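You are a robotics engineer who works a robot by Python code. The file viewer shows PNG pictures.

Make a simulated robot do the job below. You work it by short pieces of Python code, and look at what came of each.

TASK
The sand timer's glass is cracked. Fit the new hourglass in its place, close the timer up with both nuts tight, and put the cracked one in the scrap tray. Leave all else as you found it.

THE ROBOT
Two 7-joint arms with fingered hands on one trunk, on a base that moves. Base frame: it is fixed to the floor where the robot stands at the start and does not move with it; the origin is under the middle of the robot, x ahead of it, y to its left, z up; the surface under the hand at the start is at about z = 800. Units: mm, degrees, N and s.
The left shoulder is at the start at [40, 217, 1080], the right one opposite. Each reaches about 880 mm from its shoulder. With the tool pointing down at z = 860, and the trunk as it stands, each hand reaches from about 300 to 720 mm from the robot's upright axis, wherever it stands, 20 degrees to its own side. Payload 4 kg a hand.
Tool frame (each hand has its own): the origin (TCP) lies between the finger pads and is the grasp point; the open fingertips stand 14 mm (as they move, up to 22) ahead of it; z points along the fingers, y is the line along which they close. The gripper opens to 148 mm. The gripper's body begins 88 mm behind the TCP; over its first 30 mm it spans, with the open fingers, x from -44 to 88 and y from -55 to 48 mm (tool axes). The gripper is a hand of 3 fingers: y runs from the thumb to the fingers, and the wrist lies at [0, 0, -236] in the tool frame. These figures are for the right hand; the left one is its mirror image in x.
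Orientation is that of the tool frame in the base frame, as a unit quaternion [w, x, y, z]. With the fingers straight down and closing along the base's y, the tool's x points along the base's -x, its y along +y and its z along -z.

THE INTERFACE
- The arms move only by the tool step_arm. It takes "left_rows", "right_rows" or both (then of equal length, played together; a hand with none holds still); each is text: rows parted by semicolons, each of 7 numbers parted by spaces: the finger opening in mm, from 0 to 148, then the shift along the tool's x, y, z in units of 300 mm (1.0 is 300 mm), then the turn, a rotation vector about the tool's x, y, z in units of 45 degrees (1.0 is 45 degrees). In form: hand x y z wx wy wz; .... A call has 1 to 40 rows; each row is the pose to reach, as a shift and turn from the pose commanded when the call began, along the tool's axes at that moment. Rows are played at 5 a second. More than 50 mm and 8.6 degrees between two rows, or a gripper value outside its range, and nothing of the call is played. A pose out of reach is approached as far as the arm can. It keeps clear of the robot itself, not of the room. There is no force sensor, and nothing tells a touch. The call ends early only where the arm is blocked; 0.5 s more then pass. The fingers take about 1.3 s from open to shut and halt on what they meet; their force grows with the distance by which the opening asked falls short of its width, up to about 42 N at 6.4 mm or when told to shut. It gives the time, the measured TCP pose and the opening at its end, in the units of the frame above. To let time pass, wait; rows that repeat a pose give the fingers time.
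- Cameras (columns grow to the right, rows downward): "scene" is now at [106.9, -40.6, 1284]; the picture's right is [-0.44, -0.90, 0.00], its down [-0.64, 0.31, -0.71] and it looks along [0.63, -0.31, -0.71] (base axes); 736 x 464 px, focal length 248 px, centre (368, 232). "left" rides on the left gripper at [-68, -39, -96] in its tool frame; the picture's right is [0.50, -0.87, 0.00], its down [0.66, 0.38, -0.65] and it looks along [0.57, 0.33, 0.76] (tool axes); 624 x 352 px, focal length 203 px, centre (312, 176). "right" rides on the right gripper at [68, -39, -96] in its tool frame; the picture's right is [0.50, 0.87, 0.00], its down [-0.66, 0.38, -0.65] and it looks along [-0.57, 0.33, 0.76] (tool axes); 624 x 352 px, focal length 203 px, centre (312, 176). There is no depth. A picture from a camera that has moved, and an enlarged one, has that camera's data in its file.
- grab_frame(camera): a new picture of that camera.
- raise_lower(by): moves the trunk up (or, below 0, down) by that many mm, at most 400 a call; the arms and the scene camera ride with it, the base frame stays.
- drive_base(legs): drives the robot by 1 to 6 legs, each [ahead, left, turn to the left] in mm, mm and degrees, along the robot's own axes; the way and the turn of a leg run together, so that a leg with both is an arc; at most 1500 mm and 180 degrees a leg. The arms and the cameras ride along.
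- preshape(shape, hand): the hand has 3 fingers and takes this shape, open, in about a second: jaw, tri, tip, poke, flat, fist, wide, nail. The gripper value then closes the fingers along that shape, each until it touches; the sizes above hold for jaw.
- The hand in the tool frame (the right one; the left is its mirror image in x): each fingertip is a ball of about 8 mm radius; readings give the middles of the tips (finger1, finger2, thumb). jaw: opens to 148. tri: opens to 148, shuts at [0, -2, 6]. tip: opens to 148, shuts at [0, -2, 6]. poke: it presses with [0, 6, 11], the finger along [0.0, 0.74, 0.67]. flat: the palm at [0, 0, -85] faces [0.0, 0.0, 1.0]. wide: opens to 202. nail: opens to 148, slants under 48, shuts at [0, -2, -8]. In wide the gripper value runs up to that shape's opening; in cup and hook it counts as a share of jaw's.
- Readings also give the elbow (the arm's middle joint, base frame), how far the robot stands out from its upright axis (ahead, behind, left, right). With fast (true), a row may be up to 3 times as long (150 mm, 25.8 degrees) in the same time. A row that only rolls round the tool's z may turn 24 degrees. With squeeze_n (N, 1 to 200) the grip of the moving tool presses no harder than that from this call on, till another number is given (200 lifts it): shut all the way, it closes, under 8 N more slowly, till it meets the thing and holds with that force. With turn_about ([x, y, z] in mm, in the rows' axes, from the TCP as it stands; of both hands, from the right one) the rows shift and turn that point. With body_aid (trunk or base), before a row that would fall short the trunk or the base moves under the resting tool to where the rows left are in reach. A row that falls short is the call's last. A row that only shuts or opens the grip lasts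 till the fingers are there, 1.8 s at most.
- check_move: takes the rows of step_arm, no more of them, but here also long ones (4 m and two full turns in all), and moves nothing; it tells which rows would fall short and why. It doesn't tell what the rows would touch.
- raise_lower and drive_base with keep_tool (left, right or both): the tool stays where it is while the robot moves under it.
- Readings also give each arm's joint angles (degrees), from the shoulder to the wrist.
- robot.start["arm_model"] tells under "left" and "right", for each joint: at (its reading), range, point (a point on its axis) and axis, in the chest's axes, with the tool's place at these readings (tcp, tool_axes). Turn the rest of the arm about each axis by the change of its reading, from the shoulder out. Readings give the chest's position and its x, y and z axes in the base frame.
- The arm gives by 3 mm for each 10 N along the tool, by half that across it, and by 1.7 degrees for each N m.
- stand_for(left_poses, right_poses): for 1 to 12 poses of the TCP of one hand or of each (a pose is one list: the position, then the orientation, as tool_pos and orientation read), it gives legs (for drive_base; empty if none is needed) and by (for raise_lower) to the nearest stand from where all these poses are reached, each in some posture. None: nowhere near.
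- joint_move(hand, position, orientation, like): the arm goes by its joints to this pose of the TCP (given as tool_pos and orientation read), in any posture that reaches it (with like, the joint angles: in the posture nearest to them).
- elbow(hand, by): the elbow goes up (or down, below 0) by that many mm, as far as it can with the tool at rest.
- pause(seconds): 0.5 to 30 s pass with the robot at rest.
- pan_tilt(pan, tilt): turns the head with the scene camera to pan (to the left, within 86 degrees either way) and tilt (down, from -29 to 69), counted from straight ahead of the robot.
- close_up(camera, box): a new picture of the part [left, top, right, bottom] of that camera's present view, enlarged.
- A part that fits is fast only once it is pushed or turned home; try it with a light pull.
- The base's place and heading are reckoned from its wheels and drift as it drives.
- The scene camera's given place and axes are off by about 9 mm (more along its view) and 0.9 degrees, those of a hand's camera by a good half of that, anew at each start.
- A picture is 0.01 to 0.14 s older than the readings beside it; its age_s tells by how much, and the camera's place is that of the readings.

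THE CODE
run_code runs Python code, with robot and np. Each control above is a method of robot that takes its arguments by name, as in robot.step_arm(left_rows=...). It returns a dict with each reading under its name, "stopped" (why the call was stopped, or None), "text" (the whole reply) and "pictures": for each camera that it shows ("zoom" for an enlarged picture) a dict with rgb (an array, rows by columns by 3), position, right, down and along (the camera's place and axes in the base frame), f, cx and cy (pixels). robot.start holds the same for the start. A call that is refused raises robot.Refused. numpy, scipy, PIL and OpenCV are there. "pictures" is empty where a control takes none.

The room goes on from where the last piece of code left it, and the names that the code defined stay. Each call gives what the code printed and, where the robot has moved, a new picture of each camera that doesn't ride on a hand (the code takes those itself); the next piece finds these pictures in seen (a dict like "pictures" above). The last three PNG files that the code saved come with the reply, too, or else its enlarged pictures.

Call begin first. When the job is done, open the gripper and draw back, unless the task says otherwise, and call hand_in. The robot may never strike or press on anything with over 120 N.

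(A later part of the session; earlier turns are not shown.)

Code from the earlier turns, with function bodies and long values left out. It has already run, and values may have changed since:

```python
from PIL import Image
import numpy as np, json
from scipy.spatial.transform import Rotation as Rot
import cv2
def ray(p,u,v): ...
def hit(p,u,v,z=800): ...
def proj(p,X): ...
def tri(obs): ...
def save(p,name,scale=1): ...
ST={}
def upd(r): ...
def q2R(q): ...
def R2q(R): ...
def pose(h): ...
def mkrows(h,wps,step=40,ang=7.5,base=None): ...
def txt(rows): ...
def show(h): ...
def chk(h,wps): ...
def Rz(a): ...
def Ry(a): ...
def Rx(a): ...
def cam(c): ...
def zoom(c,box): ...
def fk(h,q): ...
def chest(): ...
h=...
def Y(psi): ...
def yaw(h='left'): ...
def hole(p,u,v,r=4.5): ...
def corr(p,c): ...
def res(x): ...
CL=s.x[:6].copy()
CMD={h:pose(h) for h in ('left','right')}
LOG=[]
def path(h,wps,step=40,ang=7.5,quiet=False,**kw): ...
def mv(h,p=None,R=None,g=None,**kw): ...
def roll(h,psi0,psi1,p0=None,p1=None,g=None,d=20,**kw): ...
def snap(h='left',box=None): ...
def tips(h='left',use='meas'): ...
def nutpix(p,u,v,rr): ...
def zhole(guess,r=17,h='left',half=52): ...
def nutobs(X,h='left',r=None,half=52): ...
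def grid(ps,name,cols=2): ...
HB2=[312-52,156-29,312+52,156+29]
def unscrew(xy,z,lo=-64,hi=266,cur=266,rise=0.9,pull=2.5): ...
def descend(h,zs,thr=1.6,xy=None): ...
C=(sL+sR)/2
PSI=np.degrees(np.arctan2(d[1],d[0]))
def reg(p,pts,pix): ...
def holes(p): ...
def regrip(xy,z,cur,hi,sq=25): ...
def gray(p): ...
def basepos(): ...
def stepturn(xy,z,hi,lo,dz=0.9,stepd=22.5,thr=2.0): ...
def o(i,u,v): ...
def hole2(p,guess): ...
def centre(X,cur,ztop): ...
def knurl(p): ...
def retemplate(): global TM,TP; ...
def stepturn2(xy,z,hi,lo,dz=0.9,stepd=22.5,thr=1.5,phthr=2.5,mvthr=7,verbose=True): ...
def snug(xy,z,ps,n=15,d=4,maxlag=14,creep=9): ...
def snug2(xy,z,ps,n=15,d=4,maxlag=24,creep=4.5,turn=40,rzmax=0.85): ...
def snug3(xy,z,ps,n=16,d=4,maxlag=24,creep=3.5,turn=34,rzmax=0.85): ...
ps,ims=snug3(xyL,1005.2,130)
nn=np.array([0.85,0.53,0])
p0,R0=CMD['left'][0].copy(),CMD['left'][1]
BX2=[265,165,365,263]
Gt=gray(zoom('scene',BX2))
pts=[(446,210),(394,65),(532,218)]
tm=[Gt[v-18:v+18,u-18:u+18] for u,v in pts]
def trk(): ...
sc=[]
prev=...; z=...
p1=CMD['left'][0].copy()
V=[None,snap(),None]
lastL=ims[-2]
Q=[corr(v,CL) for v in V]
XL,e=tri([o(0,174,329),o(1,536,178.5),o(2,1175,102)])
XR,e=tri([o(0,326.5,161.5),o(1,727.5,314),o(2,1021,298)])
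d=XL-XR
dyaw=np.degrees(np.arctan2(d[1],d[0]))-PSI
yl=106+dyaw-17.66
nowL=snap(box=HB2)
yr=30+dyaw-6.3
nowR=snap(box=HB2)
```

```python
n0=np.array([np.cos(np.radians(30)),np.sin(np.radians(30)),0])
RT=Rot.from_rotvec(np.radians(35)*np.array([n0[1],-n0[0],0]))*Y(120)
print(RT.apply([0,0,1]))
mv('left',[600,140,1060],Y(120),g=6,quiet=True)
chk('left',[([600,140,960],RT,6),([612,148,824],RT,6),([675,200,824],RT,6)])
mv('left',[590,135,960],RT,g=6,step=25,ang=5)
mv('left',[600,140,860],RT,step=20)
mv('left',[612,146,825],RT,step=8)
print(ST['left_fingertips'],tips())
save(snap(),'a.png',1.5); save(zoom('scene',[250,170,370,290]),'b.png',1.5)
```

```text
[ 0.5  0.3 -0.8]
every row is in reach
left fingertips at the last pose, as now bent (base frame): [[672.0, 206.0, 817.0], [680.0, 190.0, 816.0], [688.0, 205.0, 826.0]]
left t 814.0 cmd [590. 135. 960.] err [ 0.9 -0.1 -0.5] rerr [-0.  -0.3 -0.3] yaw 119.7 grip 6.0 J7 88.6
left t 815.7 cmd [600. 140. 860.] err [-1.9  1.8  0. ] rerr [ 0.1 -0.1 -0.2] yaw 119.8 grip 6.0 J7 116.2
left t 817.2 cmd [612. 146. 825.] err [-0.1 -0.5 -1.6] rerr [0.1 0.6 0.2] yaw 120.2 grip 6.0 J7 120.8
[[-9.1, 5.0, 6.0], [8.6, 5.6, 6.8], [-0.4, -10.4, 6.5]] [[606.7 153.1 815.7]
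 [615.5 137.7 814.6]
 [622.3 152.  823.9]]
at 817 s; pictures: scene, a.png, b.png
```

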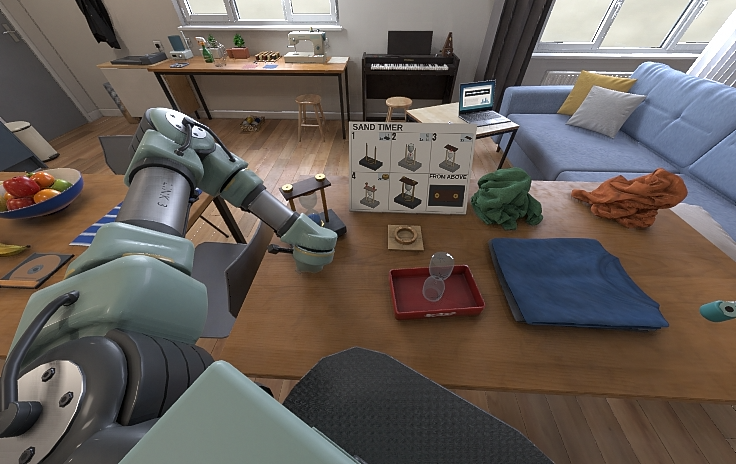

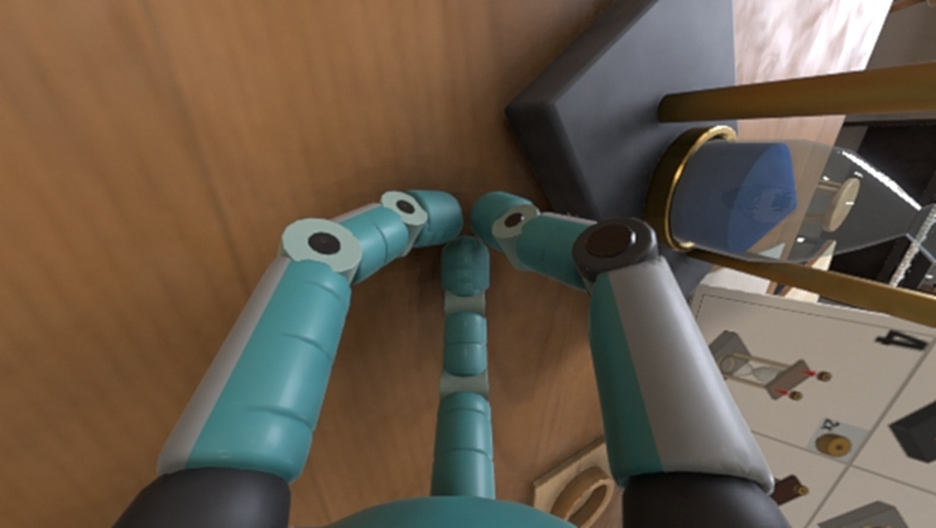

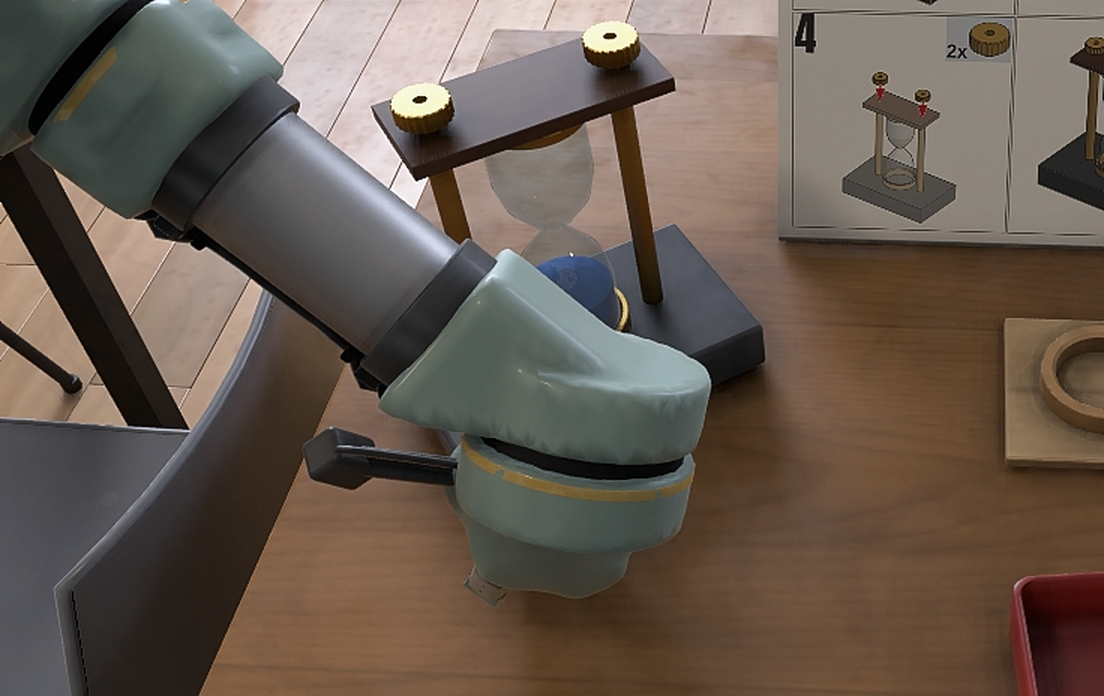

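```python
BN=[262,168,342,218]
def nuts():
    p=zoom('scene',BN); im=p['rgb'].astype(int)
    m=((im[...,0]>235)&(im[...,1]>215)&(im[...,0]-im[...,2]>8)&(im[...,0]-im[...,1]<22)).astype(np.uint8)
    m=cv2.morphologyEx(m,cv2.MORPH_OPEN,np.ones((5,5),np.uint8))
    cs,_=cv2.findContours(m,cv2.RETR_EXTERNAL,cv2.CHAIN_APPROX_NONE)
    cs=sorted(cs,key=cv2.contourArea,reverse=True)[:2]
    c=sorted([cv2.fitEllipse(cv2.convexHull(k))[0] for k in cs])
    q=corr(p,np.r_[0,0,0,0.71,0.08,0])
    return np.array([hit(q,u+.5,v+.5,1006.5)[:2] for u,v in c]),p,c
N0,p,c=nuts(); print(N0,c); NOFF=np.array([XL[:2],XR[:2]])-N0; print(NOFF)
def tpose():
    N,p,c=nuts(); N=N+NOFF; d=N[0]-N[1]
    return np.degrees(np.arctan2(d[1],d[0]))-PSI,N.mean(0)-C,np.linalg.norm(d)
print(tpose())
dirn=np.array([np.cos(np.radians(38)),np.sin(np.radians(38)),0]); ps0=np.array([630,162,823.5])
mv('left',ps0,RT,step=6)
for k in range(4,33,4):
    mv('left',ps0+dirn*k,RT,step=2,quiet=True); a,cc,dd=tpose(); print(k,LOG[-1][2],'yaw %.1f'%a,cc,'%.1f'%dd)
    if np.linalg.norm(LOG[-1][2])>7 or abs(dd-97)>6: break
save(snap(),'a.png',1.5); save(zoom('scene',[250,160,370,280]),'b.png',1.5)
```

```text
[[708.6 187.5]
 [762.5 109.2]] [(231.4954071044922, 177.83741760253906), (532.6284790039062, 77.13775634765625)]
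[[ 3.6  0.2]
 [ 3.5 -2.6]]
(np.float64(20.840471710430336), array([-14.5,  -0.4]), np.float64(97.37085893286438))
left t 818.8 cmd [630.  162.  823.5] err [-0.4 -0.2 -0.9] rerr [0.  0.5 0.4] yaw 120.4 grip 6.0 J7 117.2
4 [-1.2  1.  -0.5] yaw 20.8 [-14.5  -0.4] 97.4
8 [-1.6  1.3 -0.5] yaw 20.8 [-14.4  -0.3] 97.4
12 [-1.2  0.  -1.2] yaw 20.8 [-14.4  -0.5] 97.4
16 [-4.9 -1.3  1.6] yaw 20.7 [-14.4  -0.3] 97.4
20 [-4.8 -1.1 -0.6] yaw 17.8 [-11.4   1.5] 97.5
24 [-4.9 -0.4 -0.8] yaw 16.0 [-9.4  2.6] 97.3
28 [-5.5 -0.7 -1.3] yaw 14.5 [-7.6  3.3] 97.3
32 [-6.7 -0.5  0. ] yaw 14.0 [-6.9  3.5] 97.5
at 826 s; pictures: scene, a.png, b.png
```

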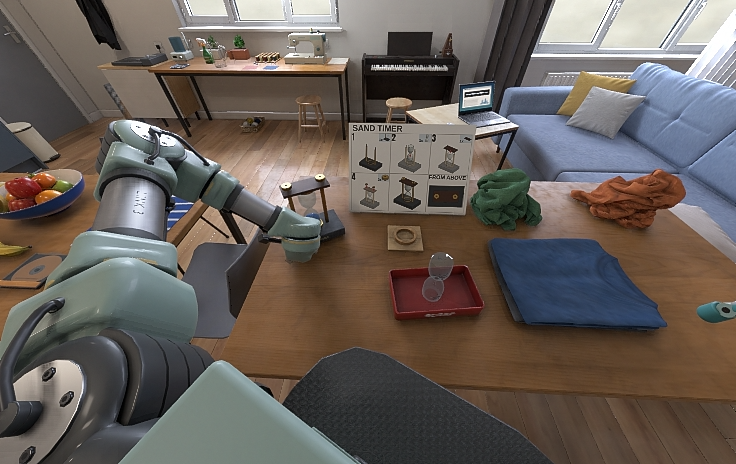

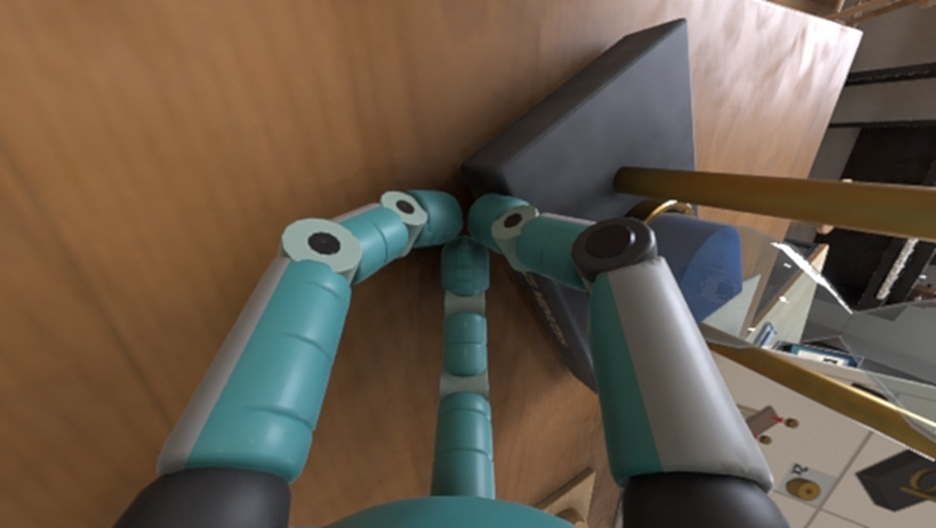

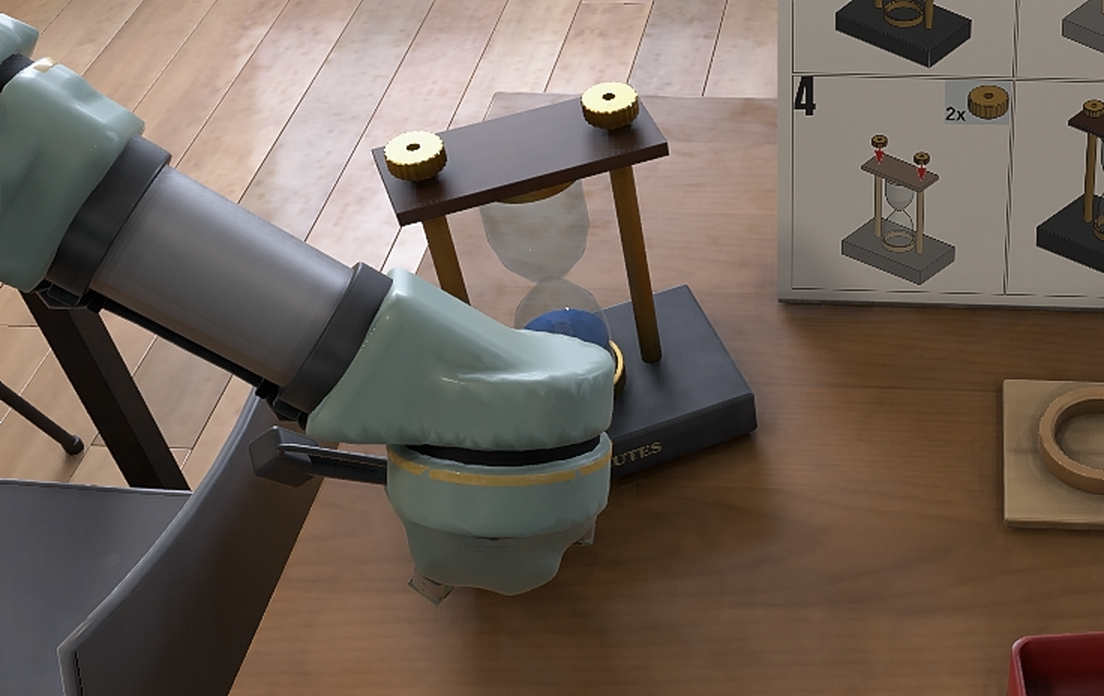

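```python
dirn=np.array([np.cos(np.radians(22)),np.sin(np.radians(22)),0]); ps1=CMD['left'][0].copy()
for k in range(3,40,3):
    mv('left',ps1+dirn*k,RT,step=2,quiet=True); a,cc,dd=tpose(); print(k,LOG[-1][2],'yaw %.1f'%a,cc,'%.1f'%dd)
    if np.linalg.norm(LOG[-1][2])>9 or abs(dd-97)>6 or a<2 or np.linalg.norm(cc)>16: break
h=snap()
mv('left',CMD['left'][0]-dirn*40,RT,step=8); print(tpose())
save(h,'a.png',1.5); save(zoom('scene',[250,160,370,280]),'b.png',1.5)
```

```text
3 [-7.1 -1.2 -1.3] yaw 13.0 [-5.7  4.2] 97.4
6 [-5.9 -0.  -2.1] yaw 10.8 [-2.8  5.2] 97.4
9 [-6.7  1.  -1.5] yaw 9.6 [-1.1  5.8] 97.4
12 [-5.2  0.4 -0.5] yaw 8.6 [-0.   6.4] 97.3
15 [-5.7  0.5 -1.8] yaw 8.4 [1.  6.4] 97.0
18 [-7.2  0.4 -2.1] yaw 10.1 [0.  5.7] 96.7
21 [-5.8 -0.4 -1. ] yaw 10.7 [-1.   8.2] 102.0
Traceback (most recent call last):
  File "code102", line 4, in <module>
    mv('left',ps1+dirn*k,RT,step=2,quiet=True); a,cc,dd=tpose(); print(k,LOG[-1][2],'yaw %.1f'%a,cc,'%.1f'%dd)
                                                        ~~~~~^^
  File "code101", line 14, in tpose
    N,p,c=nuts(); N=N+NOFF; d=N[0]-N[1]
          ~~~~^^
  File "code101", line 9, in nuts
    c=sorted([cv2.fitEllipse(cv2.convexHull(k))[0] for k in cs])
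              ~~~~~~~~~~~~~~^^^^^^^^^^^^^^^^^^^
cv2.error: OpenCV(4.12.0) /io/opencv/modules/imgproc/src/shapedescr.cpp:361: error: (-201:Incorrect size of input array) There should be at least 5 points to fit the ellipse in function 'fitEllipseNoDirect'
at 833 s; pictures: scene, 1379_zoom.png, 1381_zoom.png, 1383_zoom.png
```

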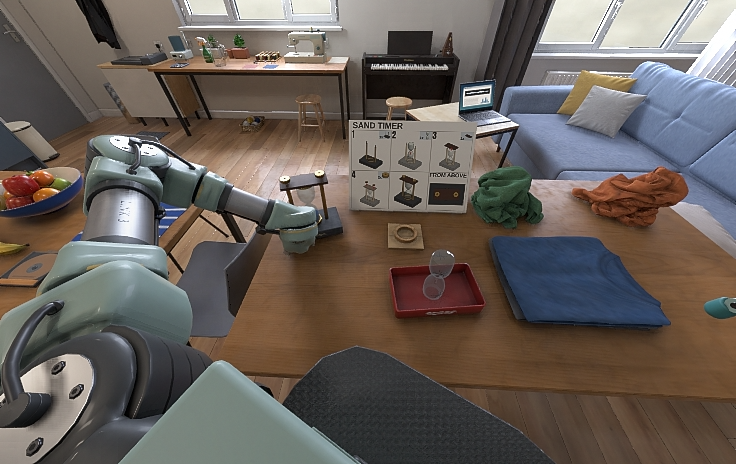

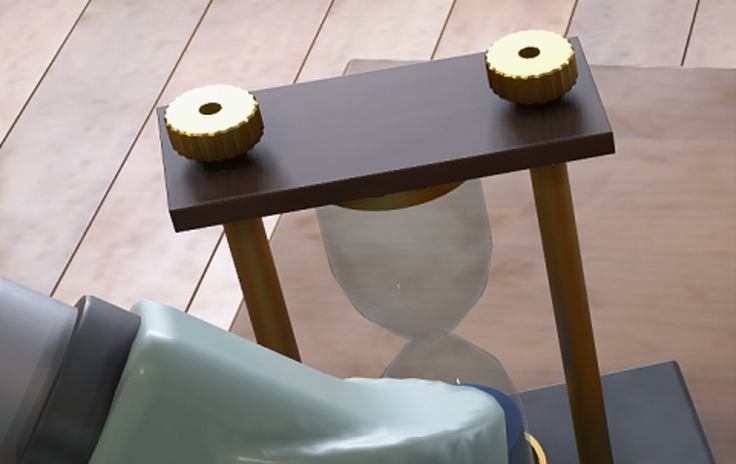

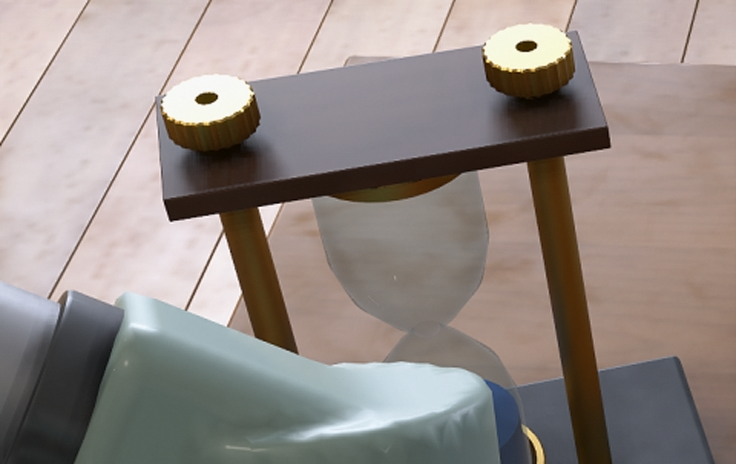

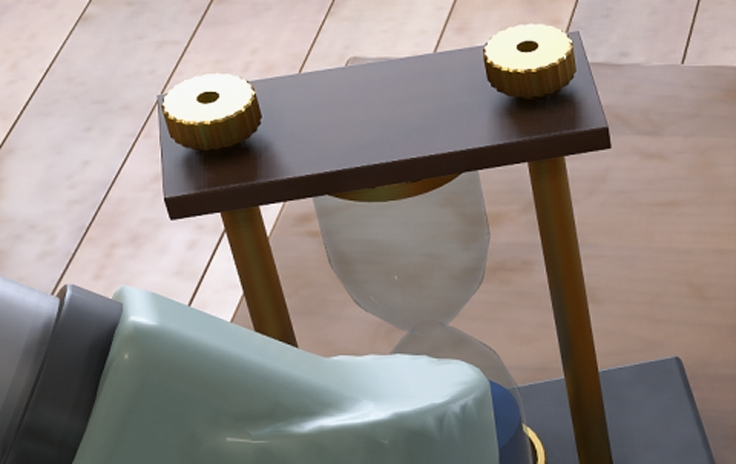

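```python
mv('left',CMD['left'][0]-dirn*50,RT,step=8)
mv('left',[600,160,900],RT,step=15,quiet=True)
mv('left',[580,150,1060],Y(102),step=25,ang=5,quiet=True)
mv('left',[750,150,1065],Y(102),g=90)
V=[None,snap(),None]
roll('left',102,12,d=15,quiet=True); V[0]=snap()
roll('left',12,192,d=15,quiet=True); V[2]=snap()
grid([np.array(Image.fromarray(v['rgb'][0:220,200:420]).resize((440,440),Image.LANCZOS)) for v in V],'a.png',cols=3)
save(zoom('scene',[262,158,362,256]),'b.png',1.6)
```

```text
left t 835.3 cmd [631.1 172.  823.5] err [-0.9 -0.3 -0.3] rerr [0.1 0.5 0.1] yaw 120.1 grip 6.1 J7 112.3
left t 841.1 cmd [ 750.  150. 1065.] err [-2.3  0.  -2.2] rerr [-0.4  0.  -0.4] yaw 101.6 grip 90.0 J7 12.4
at 846 s; pictures: scene, a.png, b.png
```

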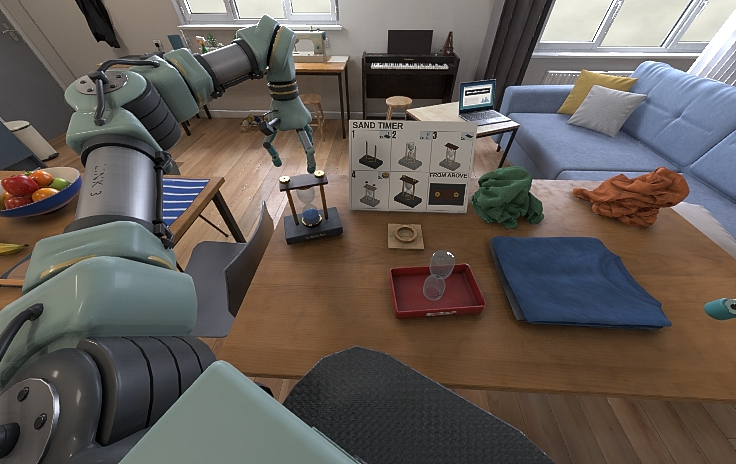

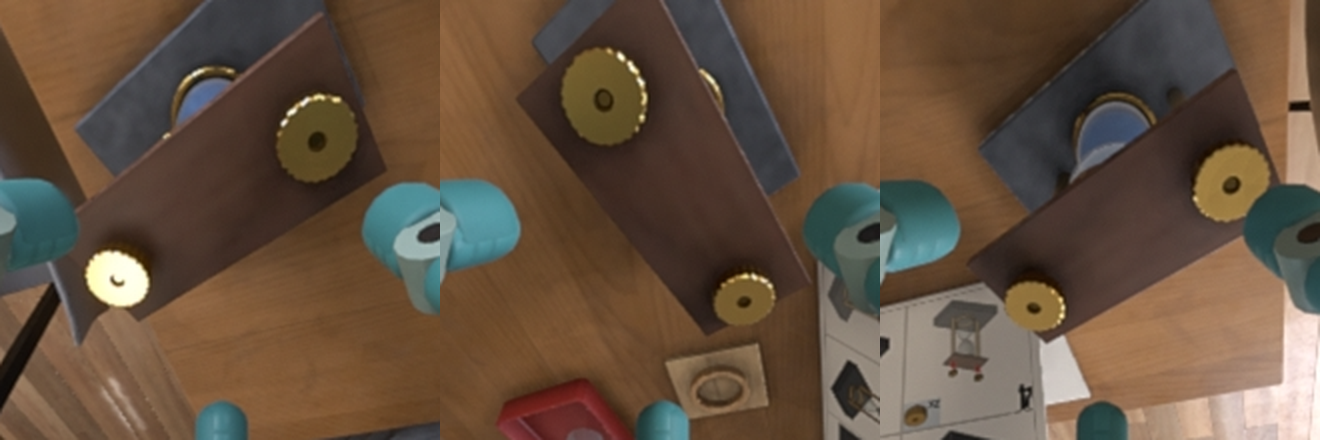

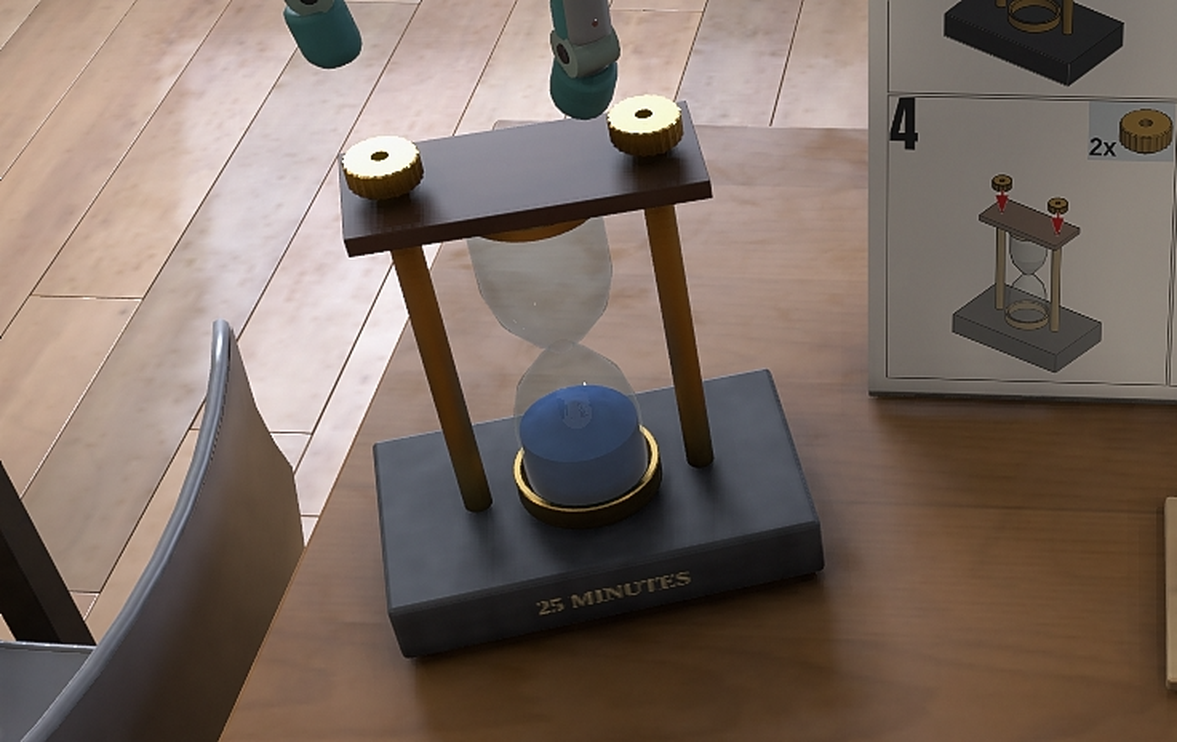

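```python
Q=[corr(v,CL) for v in V]
XL,e=tri([o(0,118,279),o(1,604,99),o(2,1232,184)]); print(XL,e)
XR,e=tri([o(0,317,141),o(1,744.5,301.5),o(2,1033,308)]); print(XR,e)
d=XL-XR; print('turn',np.degrees(np.arctan2(d[1],d[0]))-PSI,'shift',(XL+XR)[:2]/2-C)
mv('left',[620,200,1130],Y(150),g=148,step=25)
mv('left',[470,300,1150],Y(110),step=25)
upd(robot.pause(seconds=3))
save(zoom('scene',[262,160,362,255]),'a.png',1.6)
save(zoom('scene',[370,200,510,330]),'b.png',1.4)
print(ST['left_grip_width'],ST['right_grip_width'])
```

```text
[ 744.5  201.8 1006.1] [np.float64(1.0), np.float64(1.6), np.float64(0.7)]
[ 773.2  109.1 1007.2] [np.float64(1.0), np.float64(1.6), np.float64(0.8)]
turn 4.443179203039378 shift [5.2 7.9]
left t 848.1 cmd [ 620.  200. 1130.] err [ 0.5  2.2 -2.8] rerr [ 0.1 -0.1 -0. ] yaw 150.0 grip 146.1 J7 62.2
left t 849.9 cmd [ 470.  300. 1150.] err [ 72.2 -48.3 -11.6] rerr [-0.3  0.2 18.8] yaw 128.8 grip 146.1 J7 25.6
146.1 147.8
at 853 s; pictures: scene, a.png, b.png
```

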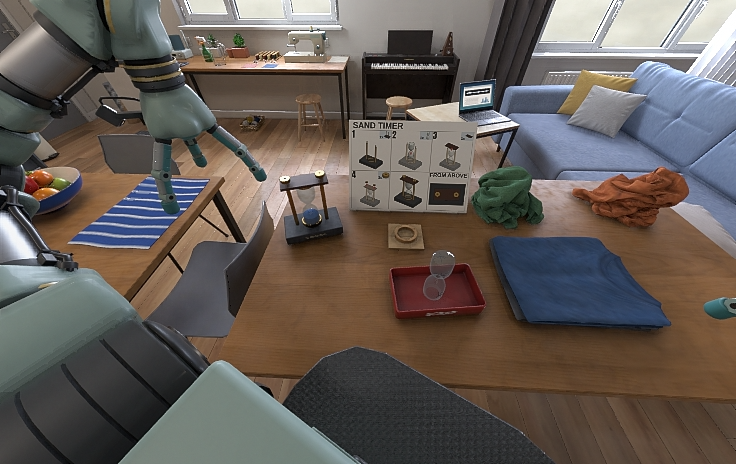

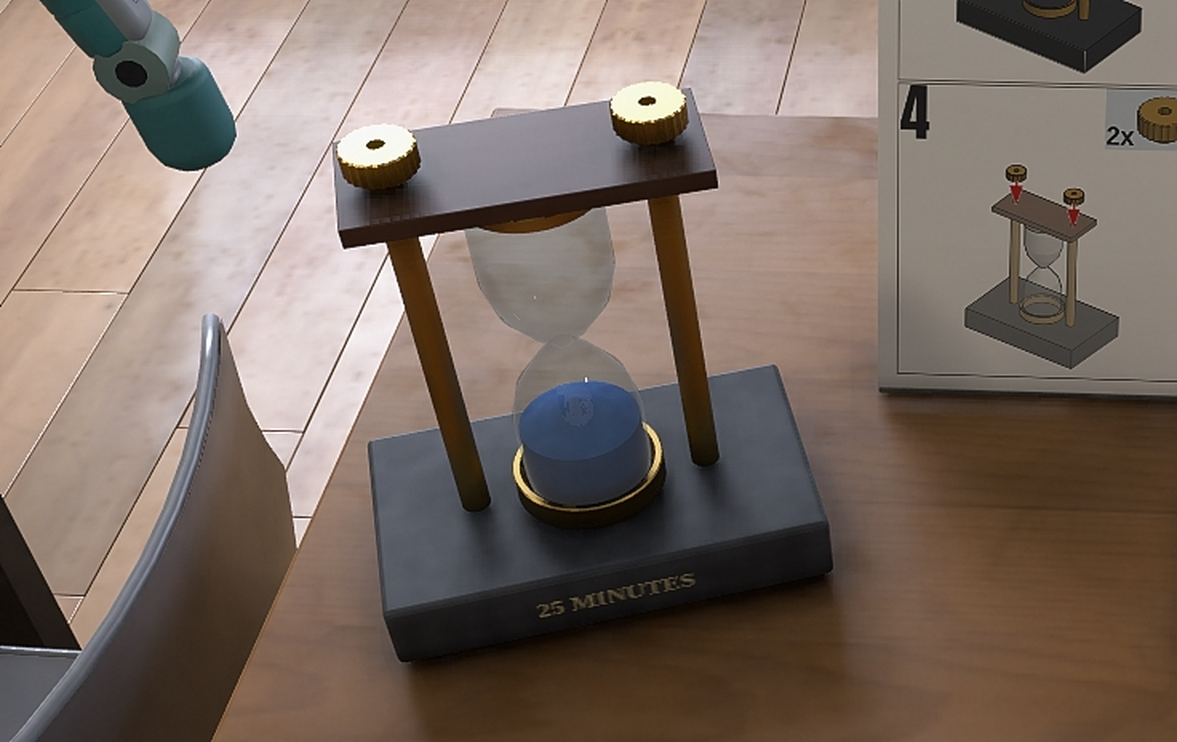

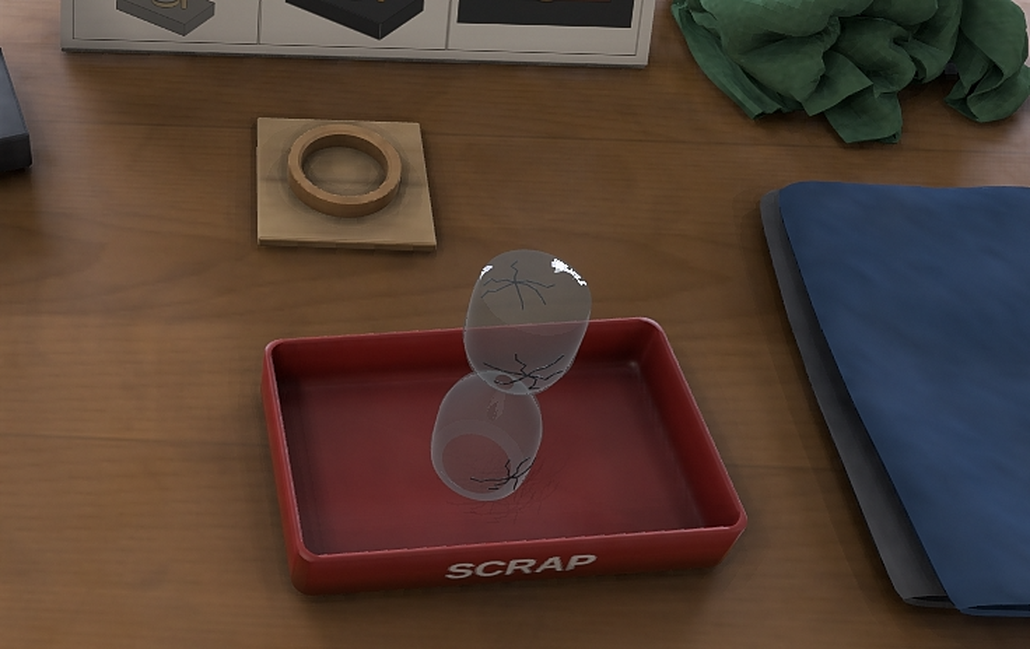

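Request:
hand_in()

```text
Handed in.
```

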